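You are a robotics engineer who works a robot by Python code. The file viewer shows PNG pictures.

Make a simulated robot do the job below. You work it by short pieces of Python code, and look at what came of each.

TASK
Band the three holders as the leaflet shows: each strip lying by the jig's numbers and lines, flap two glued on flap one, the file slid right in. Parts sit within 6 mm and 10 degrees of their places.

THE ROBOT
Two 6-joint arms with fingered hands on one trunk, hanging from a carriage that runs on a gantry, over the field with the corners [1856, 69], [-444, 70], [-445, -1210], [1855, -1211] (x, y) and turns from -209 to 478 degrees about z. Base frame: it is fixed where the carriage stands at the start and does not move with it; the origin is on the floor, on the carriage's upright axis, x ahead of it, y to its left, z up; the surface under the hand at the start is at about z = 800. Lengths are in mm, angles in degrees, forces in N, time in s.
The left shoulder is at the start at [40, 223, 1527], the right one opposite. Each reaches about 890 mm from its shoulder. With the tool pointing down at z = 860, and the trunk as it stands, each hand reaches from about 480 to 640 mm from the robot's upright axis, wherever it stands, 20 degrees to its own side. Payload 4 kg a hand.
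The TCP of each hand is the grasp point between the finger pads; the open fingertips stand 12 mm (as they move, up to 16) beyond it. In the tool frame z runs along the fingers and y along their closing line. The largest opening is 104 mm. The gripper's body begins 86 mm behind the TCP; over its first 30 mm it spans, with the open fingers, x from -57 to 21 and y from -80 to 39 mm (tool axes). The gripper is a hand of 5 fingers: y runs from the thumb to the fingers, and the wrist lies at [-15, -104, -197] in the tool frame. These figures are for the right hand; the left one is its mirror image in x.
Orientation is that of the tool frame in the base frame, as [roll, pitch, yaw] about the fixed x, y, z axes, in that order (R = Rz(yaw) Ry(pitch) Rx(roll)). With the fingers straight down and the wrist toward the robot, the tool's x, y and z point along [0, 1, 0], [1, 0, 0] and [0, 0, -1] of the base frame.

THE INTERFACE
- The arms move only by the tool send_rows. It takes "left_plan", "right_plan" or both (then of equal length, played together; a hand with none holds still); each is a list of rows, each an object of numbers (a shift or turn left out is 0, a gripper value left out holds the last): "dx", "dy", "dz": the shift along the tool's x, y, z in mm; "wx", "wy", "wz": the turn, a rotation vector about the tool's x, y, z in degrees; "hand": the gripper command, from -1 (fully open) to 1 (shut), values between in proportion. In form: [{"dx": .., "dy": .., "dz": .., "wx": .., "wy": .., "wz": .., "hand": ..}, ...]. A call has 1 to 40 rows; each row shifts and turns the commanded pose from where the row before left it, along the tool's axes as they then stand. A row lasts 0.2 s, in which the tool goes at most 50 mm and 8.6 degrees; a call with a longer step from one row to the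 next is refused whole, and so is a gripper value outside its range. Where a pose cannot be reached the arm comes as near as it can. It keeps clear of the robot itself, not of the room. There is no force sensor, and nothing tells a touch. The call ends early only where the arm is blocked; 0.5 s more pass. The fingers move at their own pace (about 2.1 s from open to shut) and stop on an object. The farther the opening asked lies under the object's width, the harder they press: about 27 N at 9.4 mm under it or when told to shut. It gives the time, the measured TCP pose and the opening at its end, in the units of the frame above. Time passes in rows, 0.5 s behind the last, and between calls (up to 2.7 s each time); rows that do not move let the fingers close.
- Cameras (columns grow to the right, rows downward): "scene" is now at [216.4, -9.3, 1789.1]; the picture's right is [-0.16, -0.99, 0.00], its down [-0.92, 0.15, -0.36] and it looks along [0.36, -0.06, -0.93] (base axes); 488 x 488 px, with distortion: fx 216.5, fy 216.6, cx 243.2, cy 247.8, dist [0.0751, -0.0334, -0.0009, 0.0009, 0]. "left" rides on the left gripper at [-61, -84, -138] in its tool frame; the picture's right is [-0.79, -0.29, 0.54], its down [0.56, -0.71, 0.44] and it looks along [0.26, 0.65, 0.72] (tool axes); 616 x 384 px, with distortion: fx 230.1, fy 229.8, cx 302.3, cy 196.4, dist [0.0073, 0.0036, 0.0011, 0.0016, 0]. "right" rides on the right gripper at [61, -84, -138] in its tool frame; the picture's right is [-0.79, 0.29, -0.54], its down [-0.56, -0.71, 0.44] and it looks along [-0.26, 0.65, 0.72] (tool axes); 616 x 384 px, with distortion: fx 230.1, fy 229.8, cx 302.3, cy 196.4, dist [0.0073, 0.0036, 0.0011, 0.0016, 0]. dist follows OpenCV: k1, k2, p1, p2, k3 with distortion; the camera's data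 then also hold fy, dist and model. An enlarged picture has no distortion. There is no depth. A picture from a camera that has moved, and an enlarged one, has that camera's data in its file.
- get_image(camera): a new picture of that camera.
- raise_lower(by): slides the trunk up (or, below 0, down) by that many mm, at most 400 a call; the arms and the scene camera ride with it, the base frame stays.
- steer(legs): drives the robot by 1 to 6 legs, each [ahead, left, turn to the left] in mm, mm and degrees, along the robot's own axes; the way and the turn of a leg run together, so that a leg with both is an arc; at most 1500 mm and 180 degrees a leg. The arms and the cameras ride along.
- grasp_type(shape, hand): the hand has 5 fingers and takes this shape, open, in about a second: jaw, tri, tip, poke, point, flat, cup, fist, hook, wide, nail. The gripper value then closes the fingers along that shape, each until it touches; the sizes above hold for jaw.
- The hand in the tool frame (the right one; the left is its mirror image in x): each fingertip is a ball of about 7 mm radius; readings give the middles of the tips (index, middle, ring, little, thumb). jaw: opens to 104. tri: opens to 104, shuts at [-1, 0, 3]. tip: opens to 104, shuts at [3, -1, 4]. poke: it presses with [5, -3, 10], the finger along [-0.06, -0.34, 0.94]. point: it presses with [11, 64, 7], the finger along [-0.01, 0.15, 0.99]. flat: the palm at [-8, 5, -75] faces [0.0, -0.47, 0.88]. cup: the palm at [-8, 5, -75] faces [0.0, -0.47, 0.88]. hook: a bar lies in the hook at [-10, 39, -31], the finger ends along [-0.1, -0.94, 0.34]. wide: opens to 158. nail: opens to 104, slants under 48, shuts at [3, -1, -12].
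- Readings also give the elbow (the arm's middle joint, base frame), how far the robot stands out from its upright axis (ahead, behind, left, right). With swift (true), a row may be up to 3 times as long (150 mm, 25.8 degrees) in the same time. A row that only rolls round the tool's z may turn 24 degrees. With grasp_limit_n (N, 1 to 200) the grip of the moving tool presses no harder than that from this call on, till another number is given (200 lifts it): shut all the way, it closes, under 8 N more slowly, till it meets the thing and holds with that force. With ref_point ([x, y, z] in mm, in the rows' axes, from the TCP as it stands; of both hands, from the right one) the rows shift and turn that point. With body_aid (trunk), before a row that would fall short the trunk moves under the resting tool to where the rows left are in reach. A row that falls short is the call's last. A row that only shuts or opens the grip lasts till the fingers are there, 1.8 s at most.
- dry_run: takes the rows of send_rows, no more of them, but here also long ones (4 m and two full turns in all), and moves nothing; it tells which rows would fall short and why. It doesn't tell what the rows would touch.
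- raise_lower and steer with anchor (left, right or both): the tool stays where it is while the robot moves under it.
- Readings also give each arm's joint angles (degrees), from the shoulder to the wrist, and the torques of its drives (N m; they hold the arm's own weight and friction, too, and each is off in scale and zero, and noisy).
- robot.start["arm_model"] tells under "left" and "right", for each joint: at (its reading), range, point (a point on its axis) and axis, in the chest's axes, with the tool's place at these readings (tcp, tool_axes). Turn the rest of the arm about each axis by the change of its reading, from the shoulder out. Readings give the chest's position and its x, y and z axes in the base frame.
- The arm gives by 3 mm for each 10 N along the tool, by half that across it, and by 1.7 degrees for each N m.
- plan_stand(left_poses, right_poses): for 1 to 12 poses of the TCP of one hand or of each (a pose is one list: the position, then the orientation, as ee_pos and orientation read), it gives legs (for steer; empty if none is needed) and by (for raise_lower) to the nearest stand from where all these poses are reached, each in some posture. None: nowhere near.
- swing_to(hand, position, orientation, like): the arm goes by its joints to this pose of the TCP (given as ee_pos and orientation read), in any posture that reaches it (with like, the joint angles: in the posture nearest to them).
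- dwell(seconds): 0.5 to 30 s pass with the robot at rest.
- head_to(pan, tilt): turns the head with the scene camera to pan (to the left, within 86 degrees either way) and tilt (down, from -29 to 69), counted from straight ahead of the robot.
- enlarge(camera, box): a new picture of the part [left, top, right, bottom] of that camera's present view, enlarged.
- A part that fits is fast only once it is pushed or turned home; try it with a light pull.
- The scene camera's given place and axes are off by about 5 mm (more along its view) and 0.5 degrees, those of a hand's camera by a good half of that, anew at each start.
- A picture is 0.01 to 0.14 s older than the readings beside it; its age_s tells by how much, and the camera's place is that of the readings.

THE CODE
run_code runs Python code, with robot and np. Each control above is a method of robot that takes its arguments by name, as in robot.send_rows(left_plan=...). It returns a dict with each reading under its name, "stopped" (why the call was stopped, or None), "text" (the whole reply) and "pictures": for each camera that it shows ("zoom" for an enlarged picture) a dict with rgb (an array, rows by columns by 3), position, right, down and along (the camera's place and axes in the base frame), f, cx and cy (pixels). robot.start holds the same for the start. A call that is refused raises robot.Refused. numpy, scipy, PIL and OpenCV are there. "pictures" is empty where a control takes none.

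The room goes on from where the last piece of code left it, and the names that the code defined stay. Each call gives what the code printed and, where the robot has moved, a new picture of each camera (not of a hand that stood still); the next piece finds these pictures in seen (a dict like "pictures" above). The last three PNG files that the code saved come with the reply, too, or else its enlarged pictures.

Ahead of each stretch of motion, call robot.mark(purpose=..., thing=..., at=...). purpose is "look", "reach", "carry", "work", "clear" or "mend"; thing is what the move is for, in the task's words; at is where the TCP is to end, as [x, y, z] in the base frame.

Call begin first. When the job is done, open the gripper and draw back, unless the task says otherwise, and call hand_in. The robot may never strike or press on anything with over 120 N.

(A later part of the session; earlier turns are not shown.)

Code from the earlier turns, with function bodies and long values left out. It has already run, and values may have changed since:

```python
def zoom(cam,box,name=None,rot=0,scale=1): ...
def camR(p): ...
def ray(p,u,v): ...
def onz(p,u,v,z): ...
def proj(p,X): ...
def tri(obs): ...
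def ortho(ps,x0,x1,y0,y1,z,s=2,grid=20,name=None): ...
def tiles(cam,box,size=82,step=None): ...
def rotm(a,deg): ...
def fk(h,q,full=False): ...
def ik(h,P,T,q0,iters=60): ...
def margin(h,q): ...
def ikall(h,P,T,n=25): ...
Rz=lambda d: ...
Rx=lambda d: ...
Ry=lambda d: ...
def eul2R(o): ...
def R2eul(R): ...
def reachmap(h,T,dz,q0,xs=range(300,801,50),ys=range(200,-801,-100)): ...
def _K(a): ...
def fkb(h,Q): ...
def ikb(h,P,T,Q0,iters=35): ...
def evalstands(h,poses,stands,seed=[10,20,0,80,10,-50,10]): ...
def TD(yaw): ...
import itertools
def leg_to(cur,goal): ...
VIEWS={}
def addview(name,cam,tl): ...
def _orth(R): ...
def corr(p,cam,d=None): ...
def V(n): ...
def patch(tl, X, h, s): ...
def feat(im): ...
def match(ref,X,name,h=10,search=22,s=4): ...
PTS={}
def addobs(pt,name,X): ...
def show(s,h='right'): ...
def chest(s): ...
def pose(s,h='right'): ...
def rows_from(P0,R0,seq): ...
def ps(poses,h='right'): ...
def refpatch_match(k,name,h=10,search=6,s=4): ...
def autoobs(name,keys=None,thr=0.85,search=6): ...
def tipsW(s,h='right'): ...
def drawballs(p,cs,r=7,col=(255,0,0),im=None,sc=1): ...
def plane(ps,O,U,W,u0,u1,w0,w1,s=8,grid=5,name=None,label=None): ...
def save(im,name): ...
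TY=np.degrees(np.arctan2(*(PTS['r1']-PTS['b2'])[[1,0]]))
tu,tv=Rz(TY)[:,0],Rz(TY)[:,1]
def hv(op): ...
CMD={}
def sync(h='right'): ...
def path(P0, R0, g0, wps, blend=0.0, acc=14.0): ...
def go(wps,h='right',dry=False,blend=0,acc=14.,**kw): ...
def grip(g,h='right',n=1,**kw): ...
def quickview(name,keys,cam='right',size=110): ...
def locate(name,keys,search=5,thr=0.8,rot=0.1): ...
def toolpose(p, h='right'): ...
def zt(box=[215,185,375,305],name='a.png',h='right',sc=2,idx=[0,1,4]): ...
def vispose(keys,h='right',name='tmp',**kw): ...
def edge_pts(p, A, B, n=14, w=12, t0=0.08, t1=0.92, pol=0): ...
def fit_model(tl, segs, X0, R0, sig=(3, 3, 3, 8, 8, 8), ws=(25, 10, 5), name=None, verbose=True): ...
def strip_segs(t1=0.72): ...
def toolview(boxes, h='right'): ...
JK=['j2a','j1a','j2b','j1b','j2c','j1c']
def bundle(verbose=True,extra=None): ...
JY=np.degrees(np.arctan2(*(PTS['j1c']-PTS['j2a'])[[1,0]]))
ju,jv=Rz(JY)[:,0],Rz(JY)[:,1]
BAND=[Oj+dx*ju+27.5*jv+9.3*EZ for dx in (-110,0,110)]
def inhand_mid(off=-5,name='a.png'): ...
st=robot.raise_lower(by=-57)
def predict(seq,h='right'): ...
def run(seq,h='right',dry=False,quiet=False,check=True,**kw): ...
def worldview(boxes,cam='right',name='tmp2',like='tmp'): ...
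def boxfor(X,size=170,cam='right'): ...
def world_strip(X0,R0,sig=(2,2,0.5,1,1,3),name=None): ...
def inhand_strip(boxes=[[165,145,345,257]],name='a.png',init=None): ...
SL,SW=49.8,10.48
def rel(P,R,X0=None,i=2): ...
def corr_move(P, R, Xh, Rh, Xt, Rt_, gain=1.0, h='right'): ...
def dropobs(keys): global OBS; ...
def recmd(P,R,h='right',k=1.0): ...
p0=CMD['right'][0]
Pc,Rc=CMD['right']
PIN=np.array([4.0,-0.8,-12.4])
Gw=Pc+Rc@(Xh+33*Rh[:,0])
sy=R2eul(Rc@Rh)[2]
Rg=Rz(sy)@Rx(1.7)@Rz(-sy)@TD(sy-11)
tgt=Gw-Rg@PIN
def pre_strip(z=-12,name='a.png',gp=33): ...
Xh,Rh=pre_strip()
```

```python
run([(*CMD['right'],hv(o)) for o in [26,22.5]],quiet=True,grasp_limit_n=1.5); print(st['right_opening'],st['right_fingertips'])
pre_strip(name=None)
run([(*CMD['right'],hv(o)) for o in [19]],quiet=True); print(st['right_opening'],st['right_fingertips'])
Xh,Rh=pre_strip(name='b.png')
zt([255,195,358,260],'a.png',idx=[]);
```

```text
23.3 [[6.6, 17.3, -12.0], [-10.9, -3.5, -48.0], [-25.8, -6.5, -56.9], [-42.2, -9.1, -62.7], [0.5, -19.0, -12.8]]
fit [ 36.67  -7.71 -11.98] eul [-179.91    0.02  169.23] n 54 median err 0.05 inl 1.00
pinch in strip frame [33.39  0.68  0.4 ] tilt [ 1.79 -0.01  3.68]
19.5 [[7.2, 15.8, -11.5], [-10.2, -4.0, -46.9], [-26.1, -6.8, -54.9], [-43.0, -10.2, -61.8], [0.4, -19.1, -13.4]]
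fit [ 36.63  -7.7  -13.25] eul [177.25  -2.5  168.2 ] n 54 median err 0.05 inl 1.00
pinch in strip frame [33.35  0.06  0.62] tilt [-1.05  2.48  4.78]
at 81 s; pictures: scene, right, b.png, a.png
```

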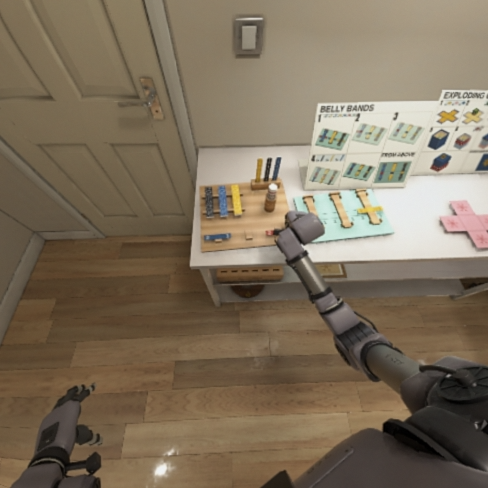

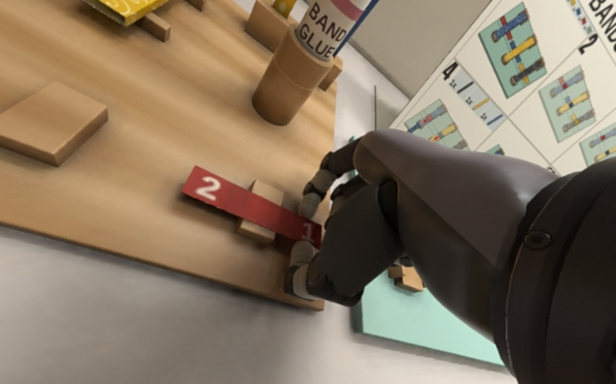

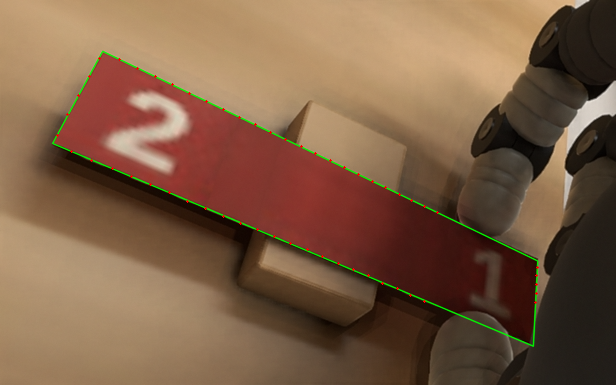

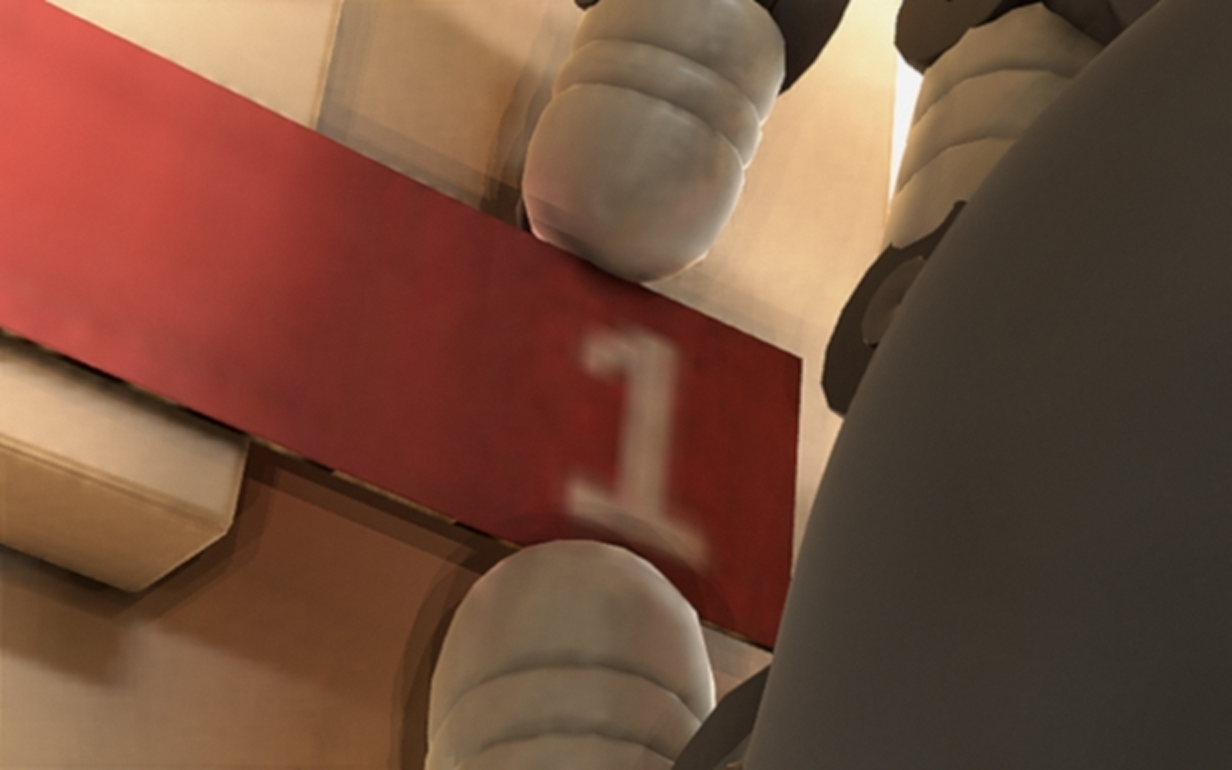

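```python
robot.mark(purpose='carry',thing='red strip',at=(BAND[0]+33*ju).tolist())
go([dict(p=CMD['right'][0]+[0,0,8],v=3)],quiet=True); print(st['clock'],st['right_opening'],st['right_fingertips'])
Xh,Rh=pre_strip(name='b.png')
zt([255,195,358,260],'a.png',idx=[]);
```

```text
82.2 18.3 [[6.6, 14.8, -12.3], [-9.6, -4.7, -49.0], [-26.5, -6.6, -56.7], [-42.3, -10.5, -63.8], [0.7, -18.0, -12.6]]
fit [36.26 -7.95 -7.87] eul [179.76   4.57 167.54] n 54 median err 0.05 inl 0.98
pinch in strip frame [33.3   0.01  1.89] tilt [ 1.47 -4.61  5.24]
at 82 s; pictures: scene, right, b.png, a.png
```

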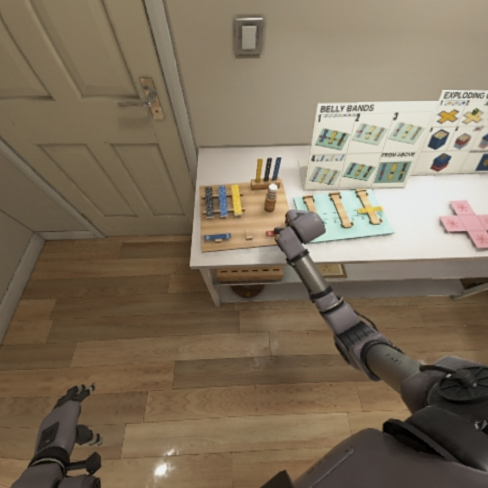

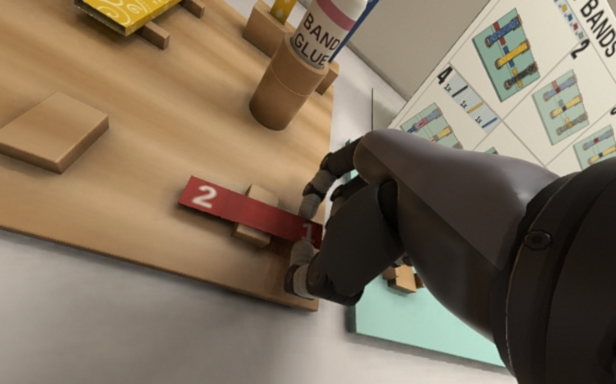

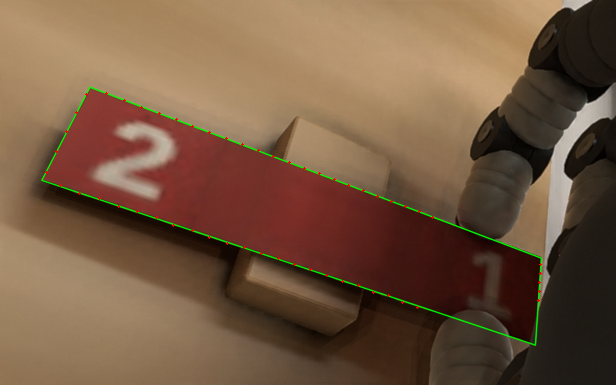

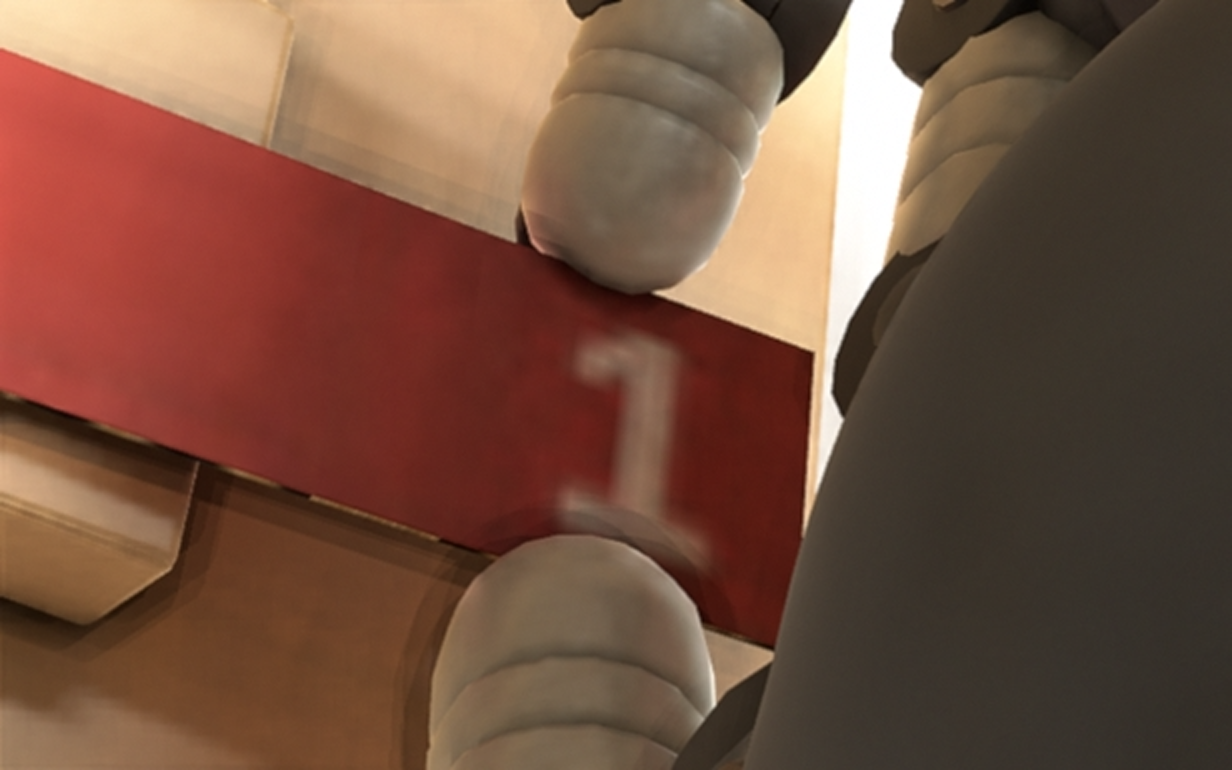

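```python
run([(*CMD['right'],hv(o)) for o in [15.8,12.5]],quiet=True,grasp_limit_n=1.0); print(st['clock'],st['right_opening'],st['right_fingertips'])
Xh,Rh=inhand_strip(name='b.png'); print('pinch in strip frame',(PIN-Xh)@Rh,R2eul(CMD['right'][1]@Rh))
zt([255,195,358,260],'a.png',idx=[]);
```

```text
83.1 18.5 [[6.9, 14.7, -11.8], [-9.6, -4.7, -49.0], [-26.5, -6.6, -56.7], [-41.4, -10.0, -62.6], [0.7, -18.0, -12.6]]
fit [36.22 -8.11 -7.69] eul [-176.91    4.99  167.61] n 54 median err 0.04 inl 1.00
pinch in strip frame [33.32  0.33  1.8 ] [ 4.8  -5.02  5.15]
at 83 s; pictures: scene, b.png, a.png
```

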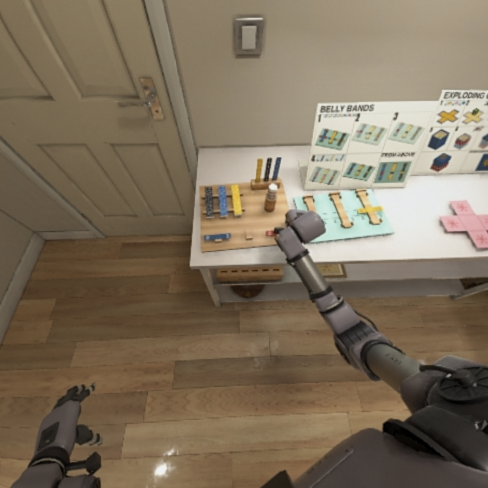

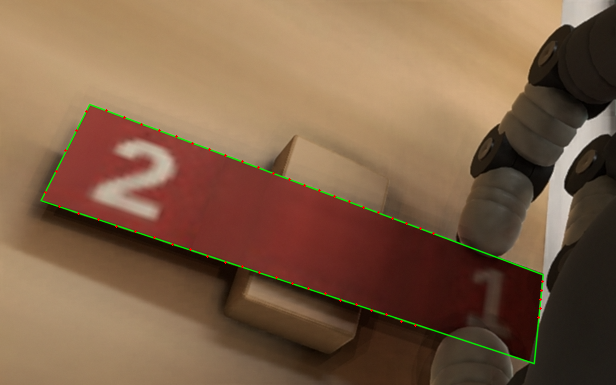

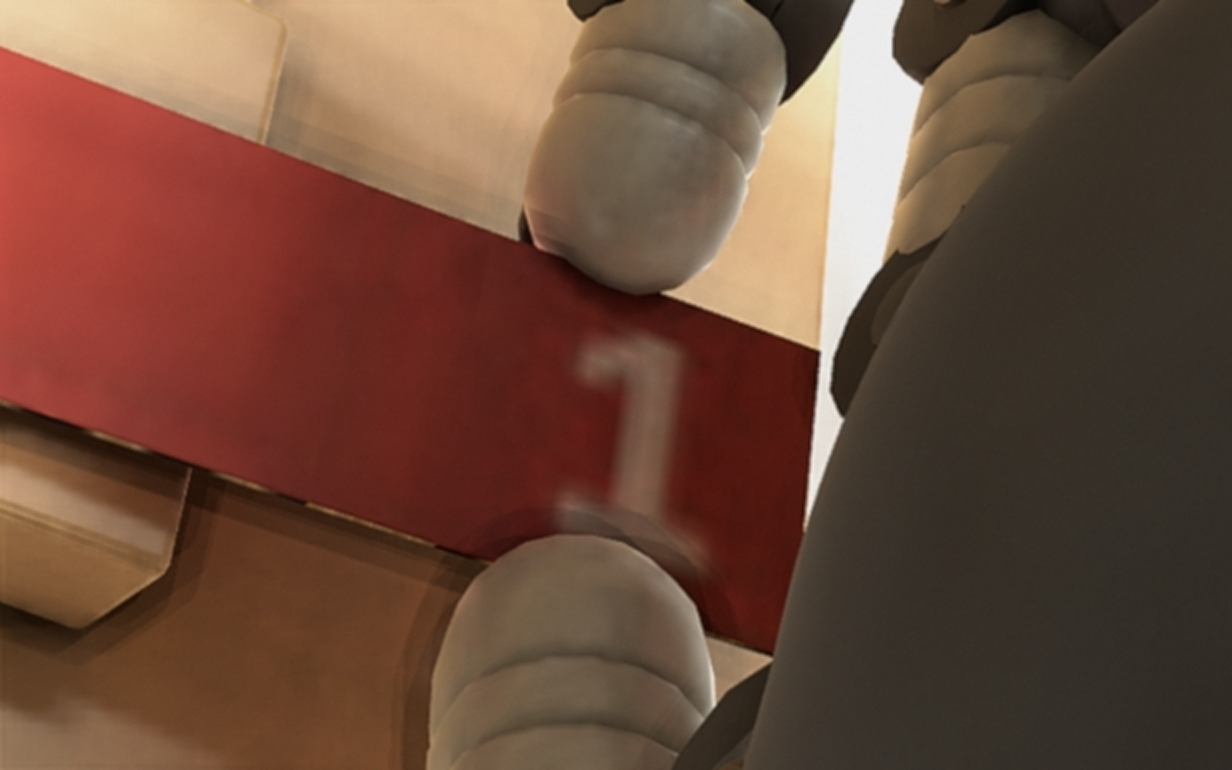

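```python
Rt=Rz(JY)@Rx(2.0)@Ry(0.0)@Rh.T; Pt=BAND[0]+[0,0,0.8]-Rt@Xh; print(Pt,R2eul(Rt))
p0=CMD['right'][0]
go([dict(p=p0+[8,4,16],v=12),dict(p=Pt+[-14,-2,20],R=Rt,v=28),dict(p=Pt+[0,0,7],v=10)],blend=12,acc=8)
P,R=vispose(JK); Xh,Rh=inhand_strip(init=(Xh,Rh)); print(rel(P,R,i=0),'pinch',(PIN-Xh)@Rh)
```

```text
[288.23  38.08 812.18] [-177.86   -4.63  172.92]
stopped: None | t 85.7 | pos [288.0, 37.1, 820.4] ori [-177.8, -4.2, 172.9] open 13.8 nail
   q [6.3, 41.7, 0.0, 88.5, 24.5, -64.3, 38.1] chest [15.6, -670.8, 1249.0] tips [[7.9, 13.4, -12.2], [-10.7, -4.0, -46.9], [-25.6, -7.5, -54.5], [-41.8, -10.1, -61.6], [1.2, -14.9, -12.7]]
   rows 11 meas-cmd [-0.23 -0.98  1.22] rot [-0.11 -0.42 -0.01]
vis [286.91  37.34 820.02] [-177.81   -4.23  172.99] n 3 rms 0.03 read [287.1   36.5  819.23] vis-cmd [-1.32 -0.74  0.85]
fit [ 47.94 -22.91 -16.23] eul [-154.31   38.87 -174.65] n 31 median err 0.03 inl 0.84
(array([-15.34, -12.38,  18.34]), array([ 22.56, -34.81, -15.84])) pinch [ 30.05  10.89 -37.58]
at 86 s; pictures: scene, right, a.png
```

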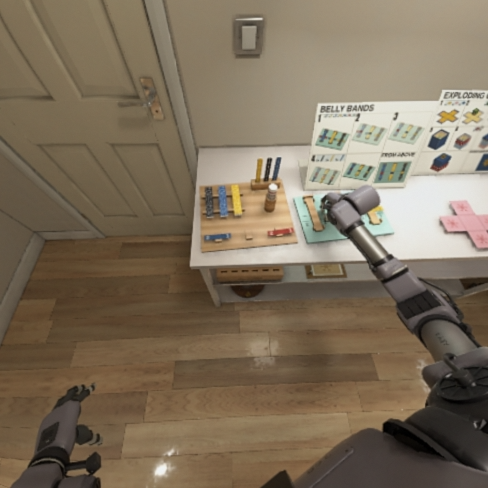

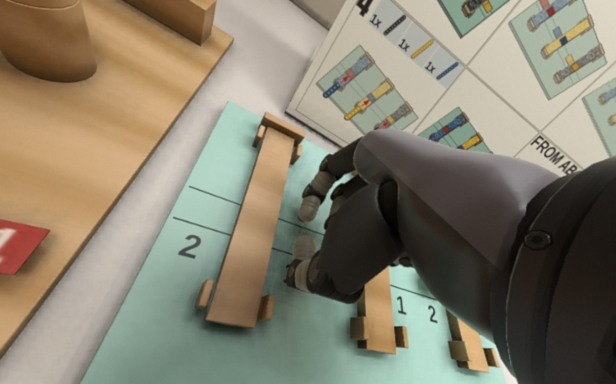

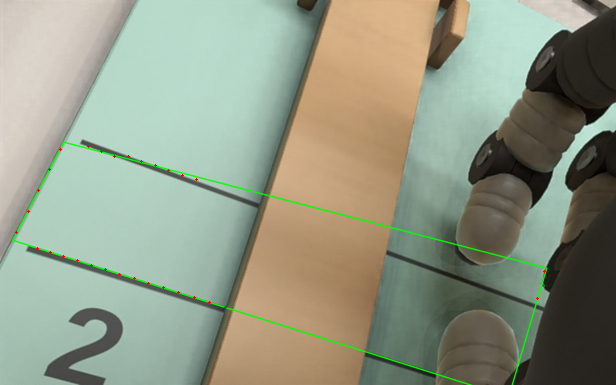

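```python
addview('tmp3','scene',[zoom('scene',[235,190,317,272])])
X0r=np.array([104.8,-27.1,821.1])
a=plane(V('tmp3'),X0r,tu,tv,-140,90,-45,40,s=5,grid=5)
addview('tmp4','right',[zoom('right',[0,190,150,284])]); VIEWS['tmp4']['d']=VIEWS['tmp']['d']
b=plane(V('tmp4'),X0r,tu,tv,-140,90,-45,40,s=5,grid=5)
save(np.vstack([a,b]),'a.png')
```

```text
at 86 s; pictures: a.png
```

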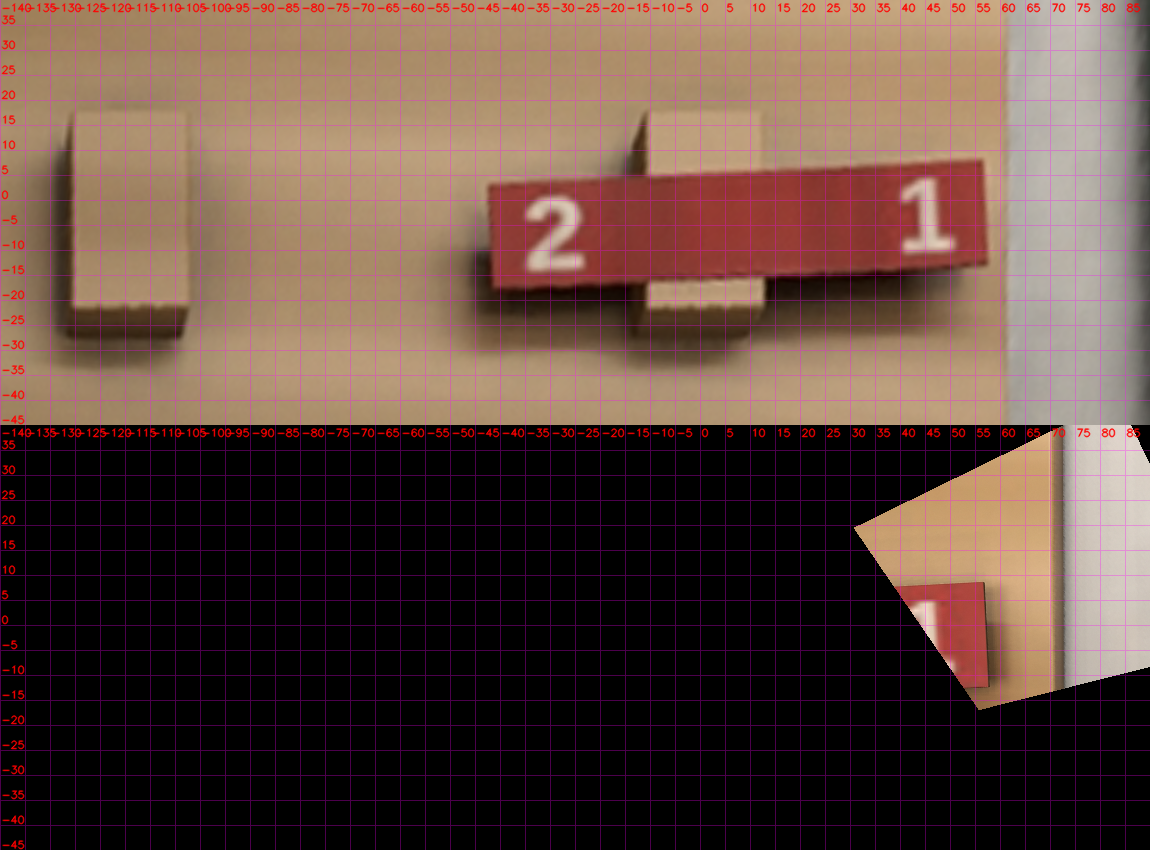

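```python
Xs=X0r+7.4*tu-4.2*tv; sy=TY+2.8
G=Xs-4*Rz(sy)[:,0]
Rg=Rz(sy)@Rx(1.7)@Rz(-sy)@TD(sy-10)
tgt=G+[0,0,7]-Rg@PIN; print(tgt)
robot.mark(purpose='mend',thing='red strip',at=tgt.tolist())
p0=CMD['right'][0]
go([dict(p=p0+[-8,-3,22],v=15),dict(p=tgt+[15,3,26],R=Rg,g=hv(25),v=35),dict(p=tgt+[0,0,8],v=12)],blend=12,grasp_limit_n=5)
def pre_mid(z,off=-4,name='a.png'):
    tl=toolview([[205,165,365,265]]); Rn=np.diag([-1,1,-1.])@Rz(10); X0=np.array([4,-1,z])-off*Rn[:,0]
    X,R=fit_model(tl,[((-SL,SW,0),(SL,SW,0),0.03,0.36),((-SL,SW,0),(SL,SW,0),0.52,0.6),((-SL,-SW,0),(SL,-SW,0),0.03,0.36),((-SL,-SW,0),(-SL,SW,0))],X0,Rn,sig=(3,3,1,2,2,5),name=name); print('pinch in strip frame',(PIN-X)@R,R2eul(CMD['right'][1]@R)); return X,R
Xh,Rh=pre_mid(st['right_ee_pos'][2]-821.2)
```

```text
[112.5  -30.29 815.71]
stopped: None | t 88.2 | pos [109.3, -30.7, 825.5] ori [178.7, 0.0, 177.1] open 24.5 nail
   q [10.0, 9.7, 0.0, 100.6, -9.7, -77.5, 31.0] chest [15.4, -670.8, 1249.0] tips [[8.5, 18.1, -12.1], [-10.7, -4.0, -46.9], [-25.6, -7.5, -54.5], [-41.8, -10.1, -61.6], [0.8, -20.9, -12.9]]
   rows 10 meas-cmd [-3.2  -0.41  1.79] rot [-0.39 -0.28  0.17]
fit [-3.81  1.16  3.78] eul [-179.87   -1.29  169.45] n 30 median err 0.05 inl 1.00
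pinch in strip frame [-8.4  -0.46 16.  ] [1.83 1.27 7.51]
at 88 s; pictures: scene, right, a.png
```

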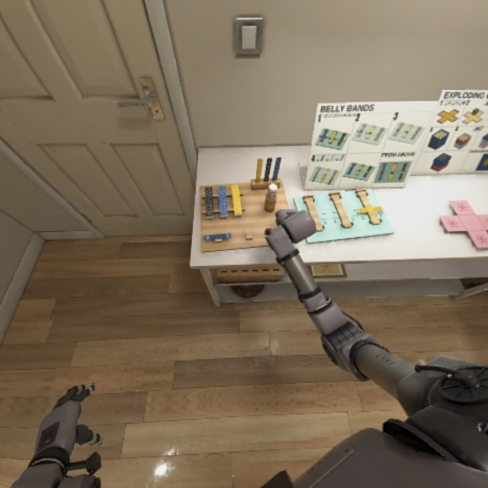

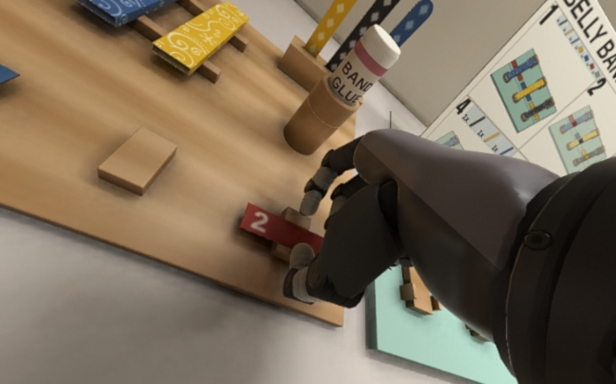

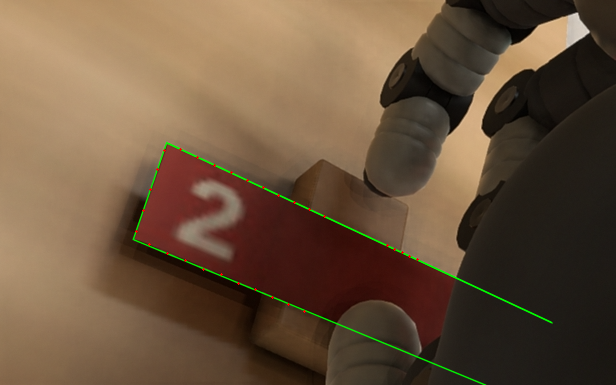

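```python
su=Rz(sy)[:,0]; sv=Rz(sy)[:,1]
go([dict(p=CMD['right'][0]+2.5*su+0.7*sv+[0,0,-10.5],v=3.5)])
print(st['right_joint torques'])
Xh,Rh=pre_mid(-5.5)
zt([255,195,358,260],'b.png',idx=[]);
```

```text
stopped: None | t 89.5 | pos [112.7, -28.9, 814.0] ori [178.6, 0.0, 177.1] open 24.9 nail
   q [9.3, 10.4, 0.0, 99.3, -9.1, -75.6, 31.5] chest [15.3, -670.6, 1249.0] tips [[8.5, 18.1, -12.1], [-10.7, -4.0, -46.9], [-25.6, -7.5, -54.5], [-41.8, -10.1, -61.6], [1.3, -19.5, -14.2]]
   rows 4 meas-cmd [-2.2   0.39  0.79] rot [-0.29 -0.28  0.17]
[8.32, 4.07, 0.38, 5.15, -1.08, 0.28, 0.11]
fit [ 0.45 -0.56 -5.79] eul [-179.83   -1.28  169.4 ] n 30 median err 0.04 inl 1.00
pinch in strip frame [-3.69  0.44  6.53] [1.87 1.27 7.56]
at 89 s; pictures: scene, right, a.png, b.png
```

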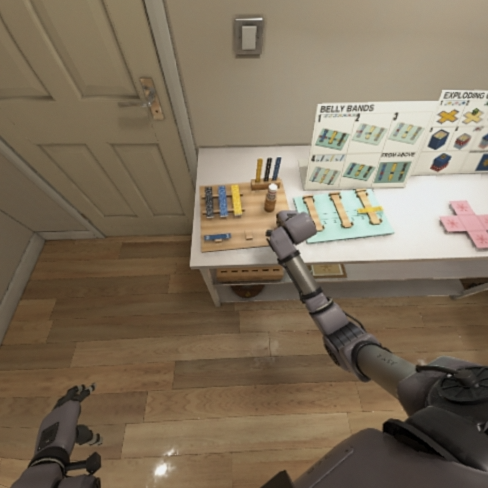

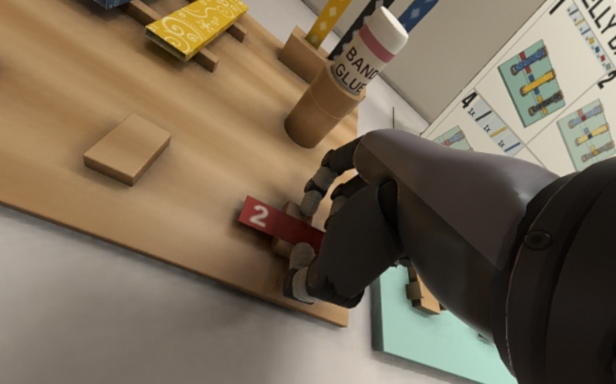

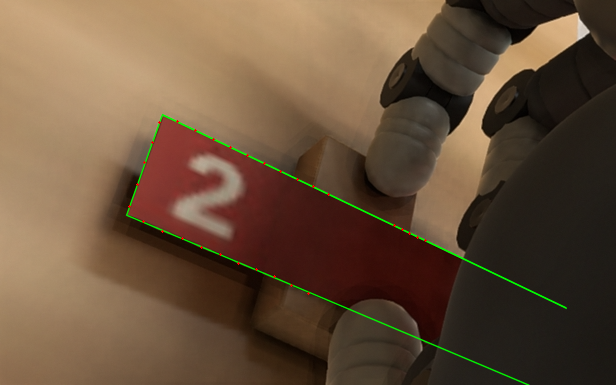

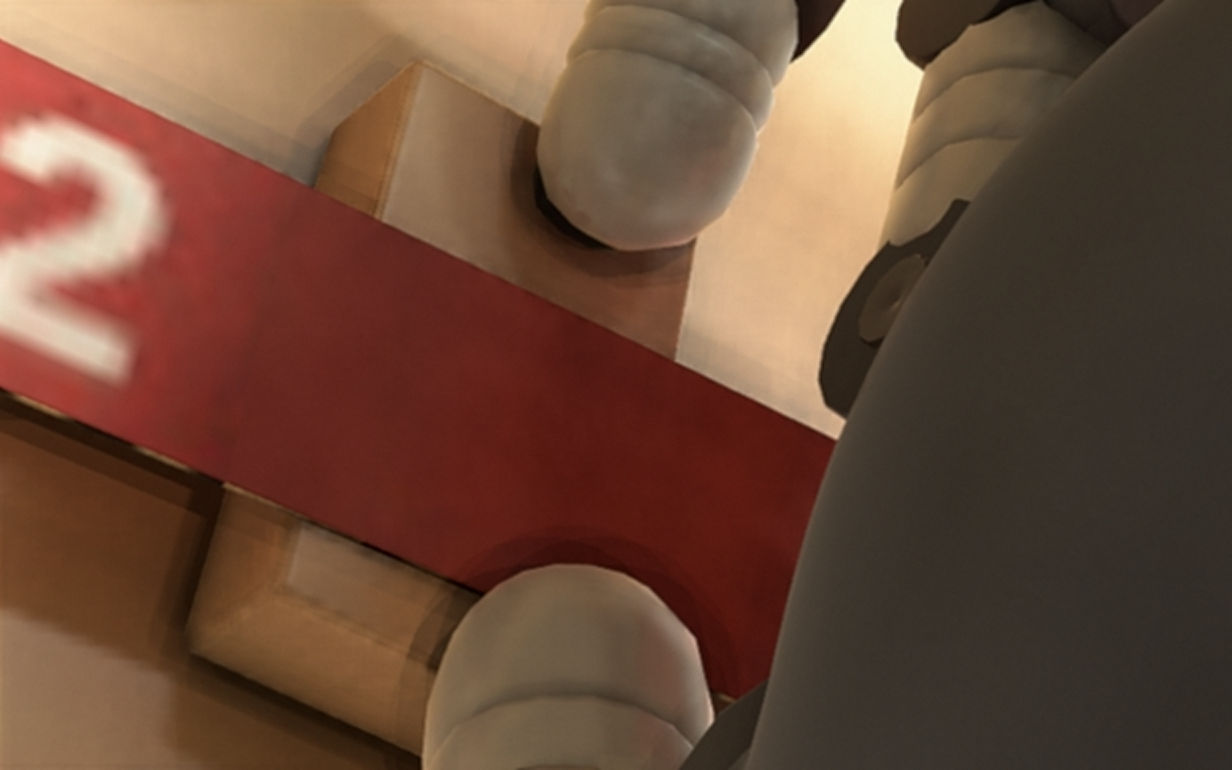

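```python
grip(1.0,grasp_limit_n=5)
Xh,Rh=pre_mid(-6)
zt([255,195,358,260],'b.png',idx=[]);
```

```text
stopped: None | t 90.4 | pos [113.2, -28.4, 814.3] ori [178.6, 0.0, 177.0] open 15.7 nail
   q [9.3, 10.5, 0.0, 99.3, -9.1, -75.6, 31.6] chest [15.4, -670.5, 1248.9] tips [[7.5, 13.4, -12.9], [-9.9, -4.6, -47.6], [-25.5, -7.9, -55.8], [-41.8, -10.1, -61.6], [1.1, -17.1, -13.7]]
   rows 1 meas-cmd [-1.7   0.89  1.09] rot [-0.29 -0.28  0.07]
fit [ 1.32 -0.93 -6.1 ] eul [179.22  -0.94 169.85] n 30 median err 0.06 inl 1.00
pinch in strip frame [-2.72  0.51  6.27] [0.92 0.93 7.1 ]
at 90 s; pictures: scene, right, a.png, b.png
```

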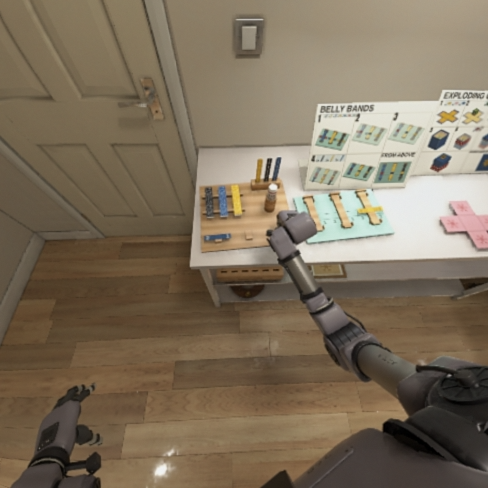

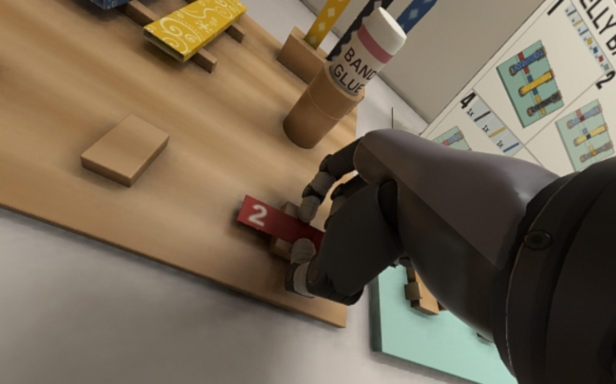

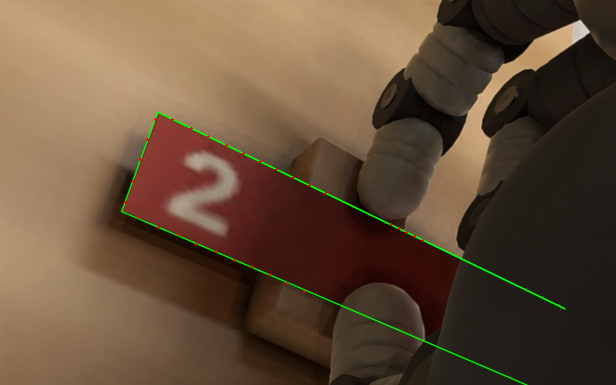

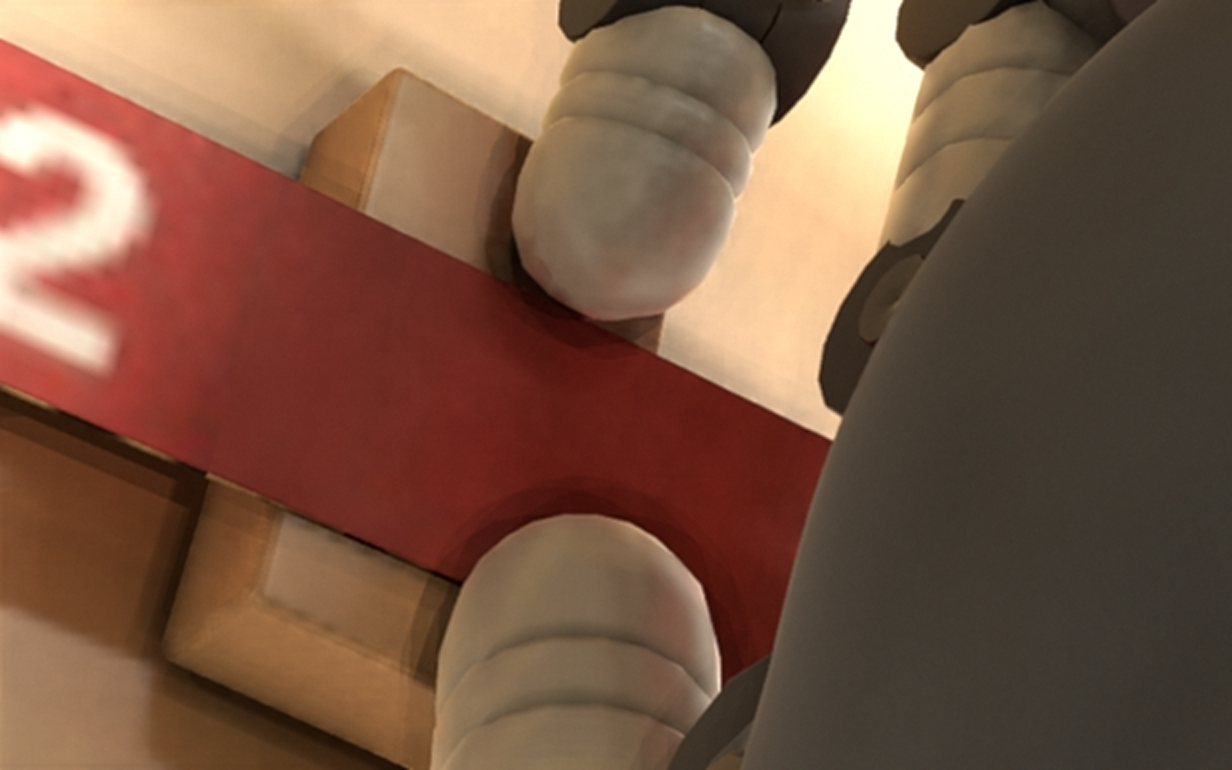

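```python
grip(1.0,n=2)
Xh,Rh=pre_mid(-6.5,name=None)
zt([255,195,358,260],'b.png',idx=[]);
```

```text
stopped: None | t 91.2 | pos [113.0, -28.7, 814.3] ori [178.6, 0.0, 177.0] open 15.3 nail
   q [9.3, 10.5, 0.0, 99.3, -9.1, -75.6, 31.6] chest [15.5, -670.5, 1249.0] tips [[7.5, 13.4, -12.9], [-10.4, -4.0, -54.8], [-27.1, -6.9, -63.1], [-41.9, -9.7, -67.8], [1.1, -17.1, -13.7]]
   rows 2 meas-cmd [-1.9   0.59  1.09] rot [-0.29 -0.28  0.07]
fit [ 1.2  -1.2  -6.64] eul [179.67  -1.01 169.78] n 30 median err 0.04 inl 1.00
pinch in strip frame [-2.79  0.86  5.72] [1.37 1.01 7.17]
at 91 s; pictures: scene, b.png
```

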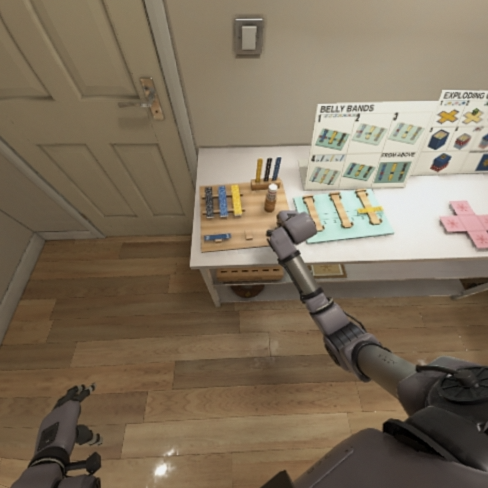

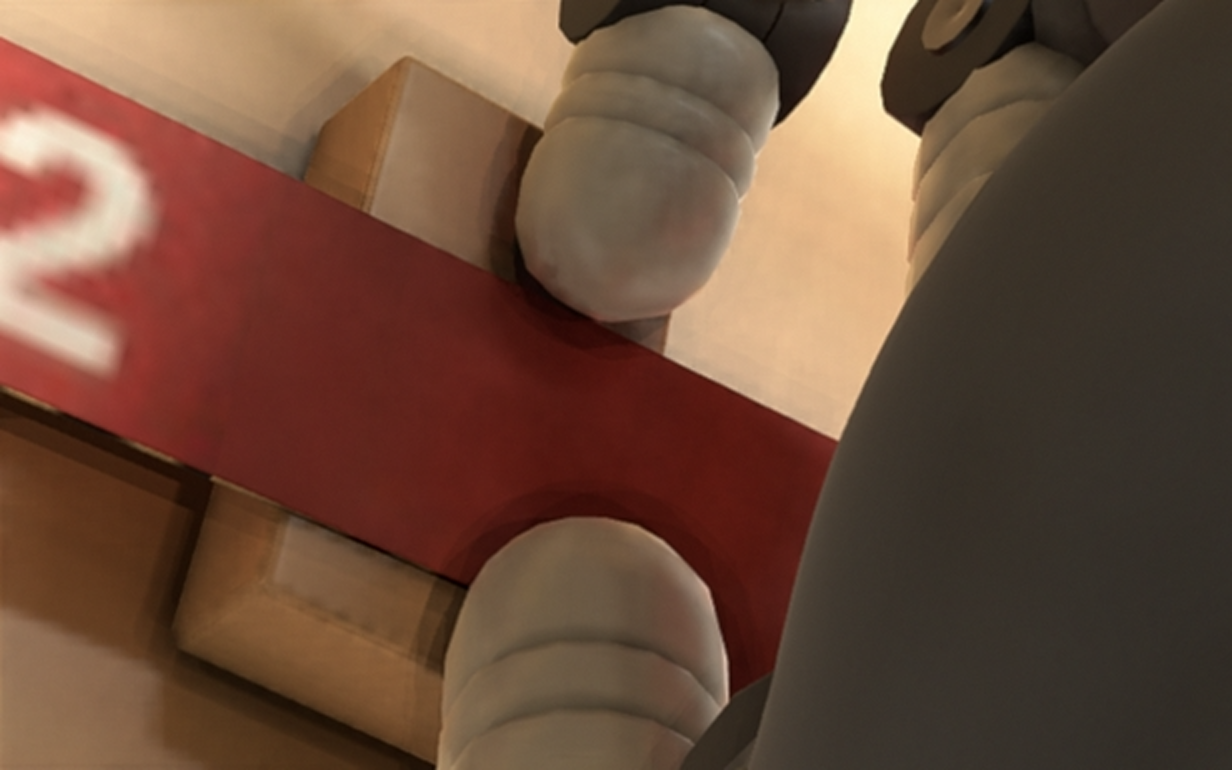

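```python
robot.mark(purpose='carry',thing='red strip',at=BAND[0].tolist())
run([(CMD['right'][0]+[0,0,9],CMD['right'][1],1.0)])
Xh,Rh=pre_mid(-6.5)
```

```text
stopped: None | t 91.8 | pos [113.3, -27.7, 823.5] ori [178.6, 0.0, 177.0] open 14.8 nail
   q [9.8, 10.7, 0.0, 100.3, -8.8, -77.0, 31.3] chest [15.5, -670.6, 1248.9] tips [[7.4, 12.1, -12.6], [-10.7, -3.1, -57.0], [-27.2, -6.5, -63.7], [-41.5, -8.9, -68.0], [-0.4, -17.5, -13.4]]
   rows 1 meas-cmd [-1.6   1.59  1.29] rot [-0.29 -0.28  0.07]
fit [ 0.99 -1.97 -6.74] eul [-178.68   -0.09  169.94] n 30 median err 0.01 inl 1.00
pinch in strip frame [-2.76  1.81  5.62] [3.02 0.08 6.99]
at 92 s; pictures: scene, right, a.png
```

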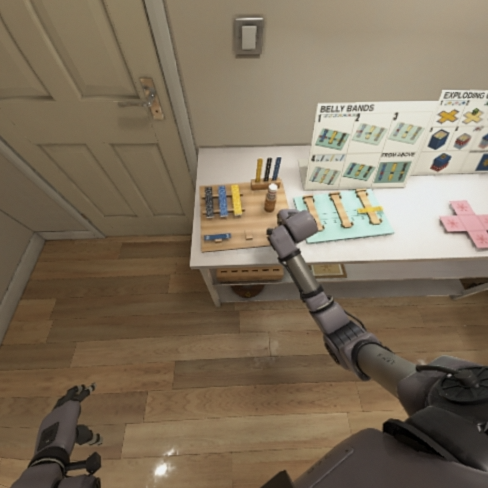

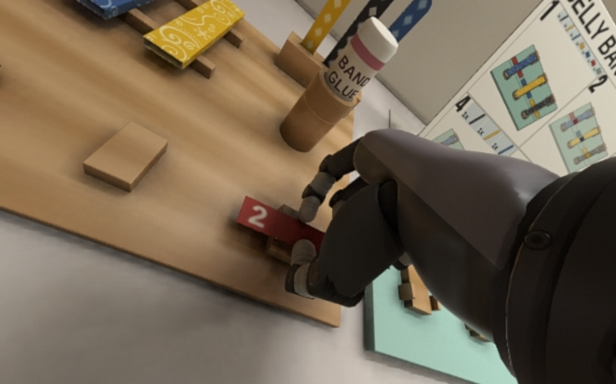

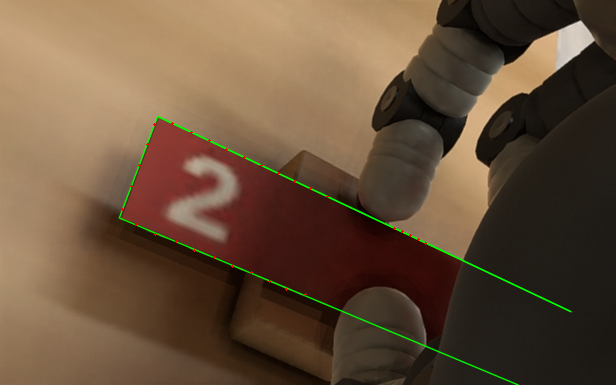

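```python
Rt=Rz(JY-6.99)@CMD['right'][1]; Pt=BAND[0]+[0,0,2.0]-Rt@Xh-np.array([-1.3,-0.3,0.9]); print(Pt)
p0=CMD['right'][0]
go([dict(p=p0+[20,9,9],v=35),dict(p=Pt+[-14,-4,15],R=Rt,v=35),dict(p=Pt,v=12)],blend=12,acc=14)
P,R=vispose(JK); Xh,Rh=pre_mid(-6.5); print(rel(P,R,i=0))
```

```text
[254.52  37.07 816.69]
stopped: None | t 93.9 | pos [254.5, 38.7, 818.4] ori [178.6, 0.0, 175.5] open 14.8 nail
   q [8.6, 34.1, 0.0, 89.6, 13.0, -65.9, 35.0] chest [15.5, -670.7, 1249.0] tips [[7.4, 12.1, -12.6], [-10.7, -3.1, -57.0], [-26.6, -5.2, -63.8], [-42.6, -8.2, -68.7], [-0.4, -17.5, -13.4]]
   rows 8 meas-cmd [-0.02  1.63  1.71] rot [-0.3  -0.27  0.13]
vis [253.81  37.76 817.96] [178.6   -0.08 175.53] n 4 rms 0.03 read [251.95  39.08 816.77] vis-cmd [-0.7   0.69  1.28]
fit [ 1.   -2.04 -6.87] eul [-179.14   -0.75  169.64] n 30 median err 0.05 inl 1.00
pinch in strip frame [-2.8   1.84  5.47] [2.56 0.74 5.75]
(array([0.66, 0.89, 2.52]), array([2.26, 0.57, 0.47]))
at 94 s; pictures: scene, right, a.png
```

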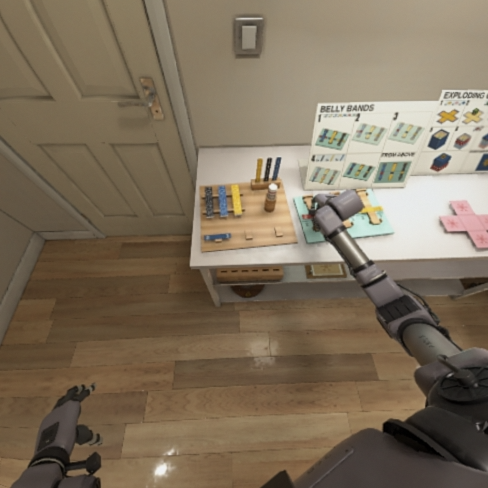

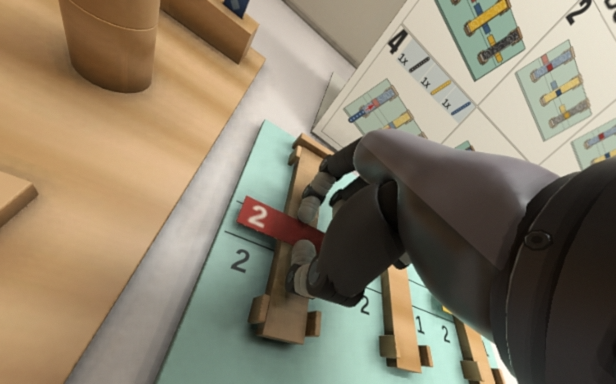

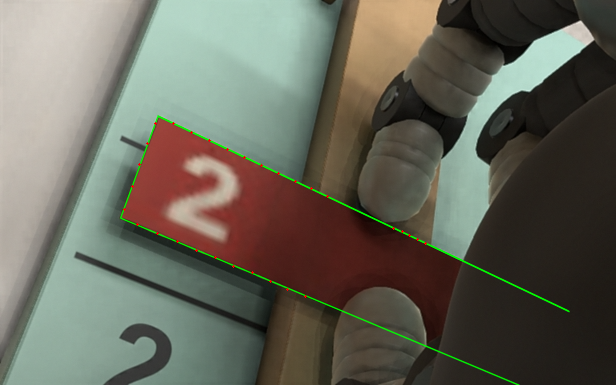

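```python
go([dict(p=CMD['right'][0]-0.6*ju-0.7*jv+[0,0,-2.7],v=3)],quiet=True)
robot.mark(purpose='clear',thing='red strip',at=(CMD['right'][0]+[0,0,25]).tolist())
run([(*CMD['right'],hv(o)) for o in [20,26]],quiet=True)
go([dict(p=CMD['right'][0]+[0,0,22],v=10)])
P,R=vispose(JK)
Xs,Rs=fit_model(worldview([boxfor(BAND[0],150)]),[((-SL,SW,0),(SL,SW,0),0.03,0.6),((-SL,-SW,0),(SL,-SW,0),0.03,0.4),((-SL,-SW,0),(-SL,SW,0))],BAND[0],Rz(JY),sig=(2,2,0.3,0.5,0.5,3),ws=(15,8,5),name='a.png'); print(Rz(JY).T@(Xs-BAND[0]),R2eul(Rz(JY).T@Rs))
```

```text
stopped: None | t 97.0 | pos [253.1, 36.4, 836.6] ori [178.5, 0.0, 175.4] open 26.5 nail
   q [8.4, 35.6, 0.0, 92.7, 14.0, -68.5, 35.9] chest [15.5, -670.7, 1249.0] tips [[7.9, 19.4, -12.0], [-10.4, -3.6, -46.4], [-26.3, -7.5, -55.2], [-41.9, -10.3, -62.4], [0.0, -20.5, -13.5]]
   rows 3 meas-cmd [-0.89  0.08  0.61] rot [-0.2  -0.28  0.03]
vis [252.96  36.52 834.6 ] [178.62  -0.01 175.43] n 4 rms 0.06 read [250.56  36.37 835.45] vis-cmd [-1.02  0.2  -1.39]
fit [251.28  35.77 822.44] eul [0.56 0.37 5.79] n 35 median err 0.04 inl 1.00
[-0.7   1.15  0.17] [0.56 0.37 0.35]
at 97 s; pictures: scene, right, a.png
```

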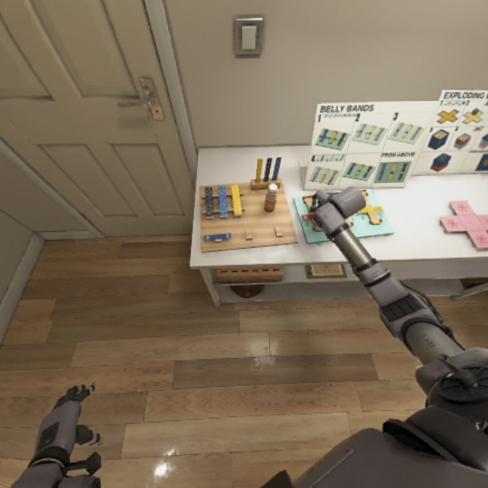

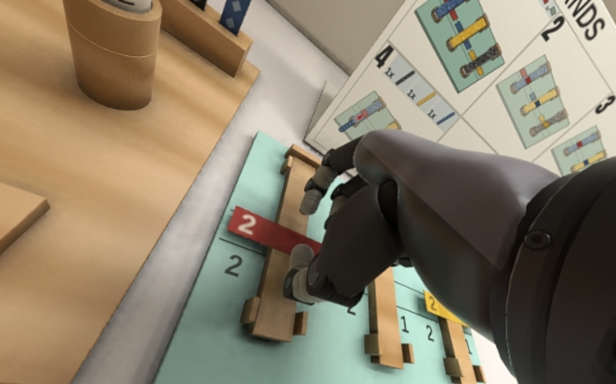

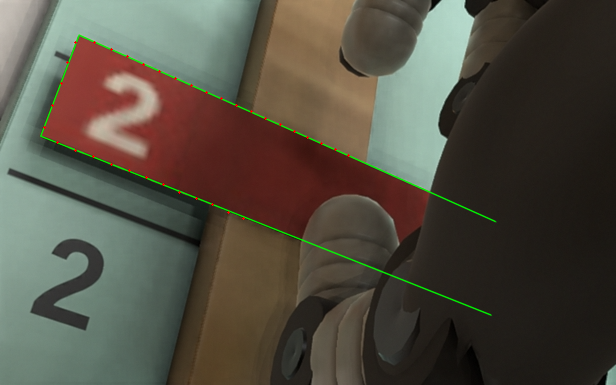

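```python
Xb=(PTS['b1']+PTS['b2'])/2-0.65*tu+0.2*tv
Rgb=Rz(TY)@Rx(1.7)@Rz(-TY)@TD(TY-10); tb=Xb+[0,0,7]-Rgb@PIN
poses=[(tb,Rgb),(tb+[0,0,35],Rgb),(BAND[1]+[3,2,-6],TD(-4.5)),(BAND[1]+[3,2,30],TD(-4.5))]
stands=[s for s in itertools.product(range(-200,101,25),range(-700,-499,25),range(110,146,5),[1249])]
sc,Q=evalstands('right',poses,stands)
ok=(sc.min(1)>0)
j2=Q[:,:2,1].min(1); j4=Q[:,2:,3].min(1); score=np.where(ok,np.minimum(j2+2,(j4-48)/2),-99)
for i in np.argsort(-score)[:10]: print(stands[i],round(score[i],1),np.round(Q[i,0]),np.round(Q[i,2]))
```

```text
(-175, -650, 120, 1249) 5.4 [  6.   3.   0. 104. -19. -78.  35.] [-17.  71.   0.  62.  76. -30.   9.]
(-100, -700, 125, 1249) 5.1 [ 15.   3.   0.  91. -22. -77.  40.] [-15.  69.   0.  64.  63. -32.  23.]
(-150, -675, 120, 1249) 3.5 [ 12.   1.   0.  97. -20. -76.  35.] [ -4.  65.   0.  59.  65. -37.   8.]
(-175, -675, 125, 1249) 2.7 [  4.  13.   0. 104. -12. -79.  43.] [-20.  74.   0.  53.  89. -27.   0.]
(-200, -650, 120, 1249) 2.7 [  4.   8.   0. 106. -15. -78.  37.] [-10.  70.   0.  53.  81. -33.  -3.]
(-125, -700, 120, 1249) 1.9 [ 17.  -0.   0.  89. -22. -74.  36.] [  8.  60.   0.  54.  57. -43.   5.]
(-75, -700, 125, 1249) 1.9 [ 18.  -0.   0.  88. -25. -76.  41.] [-17.  69.   0.  68.  57. -33.  31.]
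(-175, -675, 120, 1249) 1.4 [ 10.   5.   0.  99. -17. -77.  36.] [  2.  65.   0.  51.  70. -39.  -3.]
(-150, -700, 125, 1249) 1.2 [ 10.  10.   0.  97. -15. -78.  41.] [ -6.  68.   0.  50.  76. -34.   2.]
(-150, -700, 130, 1249) 1.1 [  4.  18.   0. 102. -10. -79.  48.] [-29.  77.   0.  52.  99. -23.   1.]
at 97 s; pictures: none, as the robot has not moved
```

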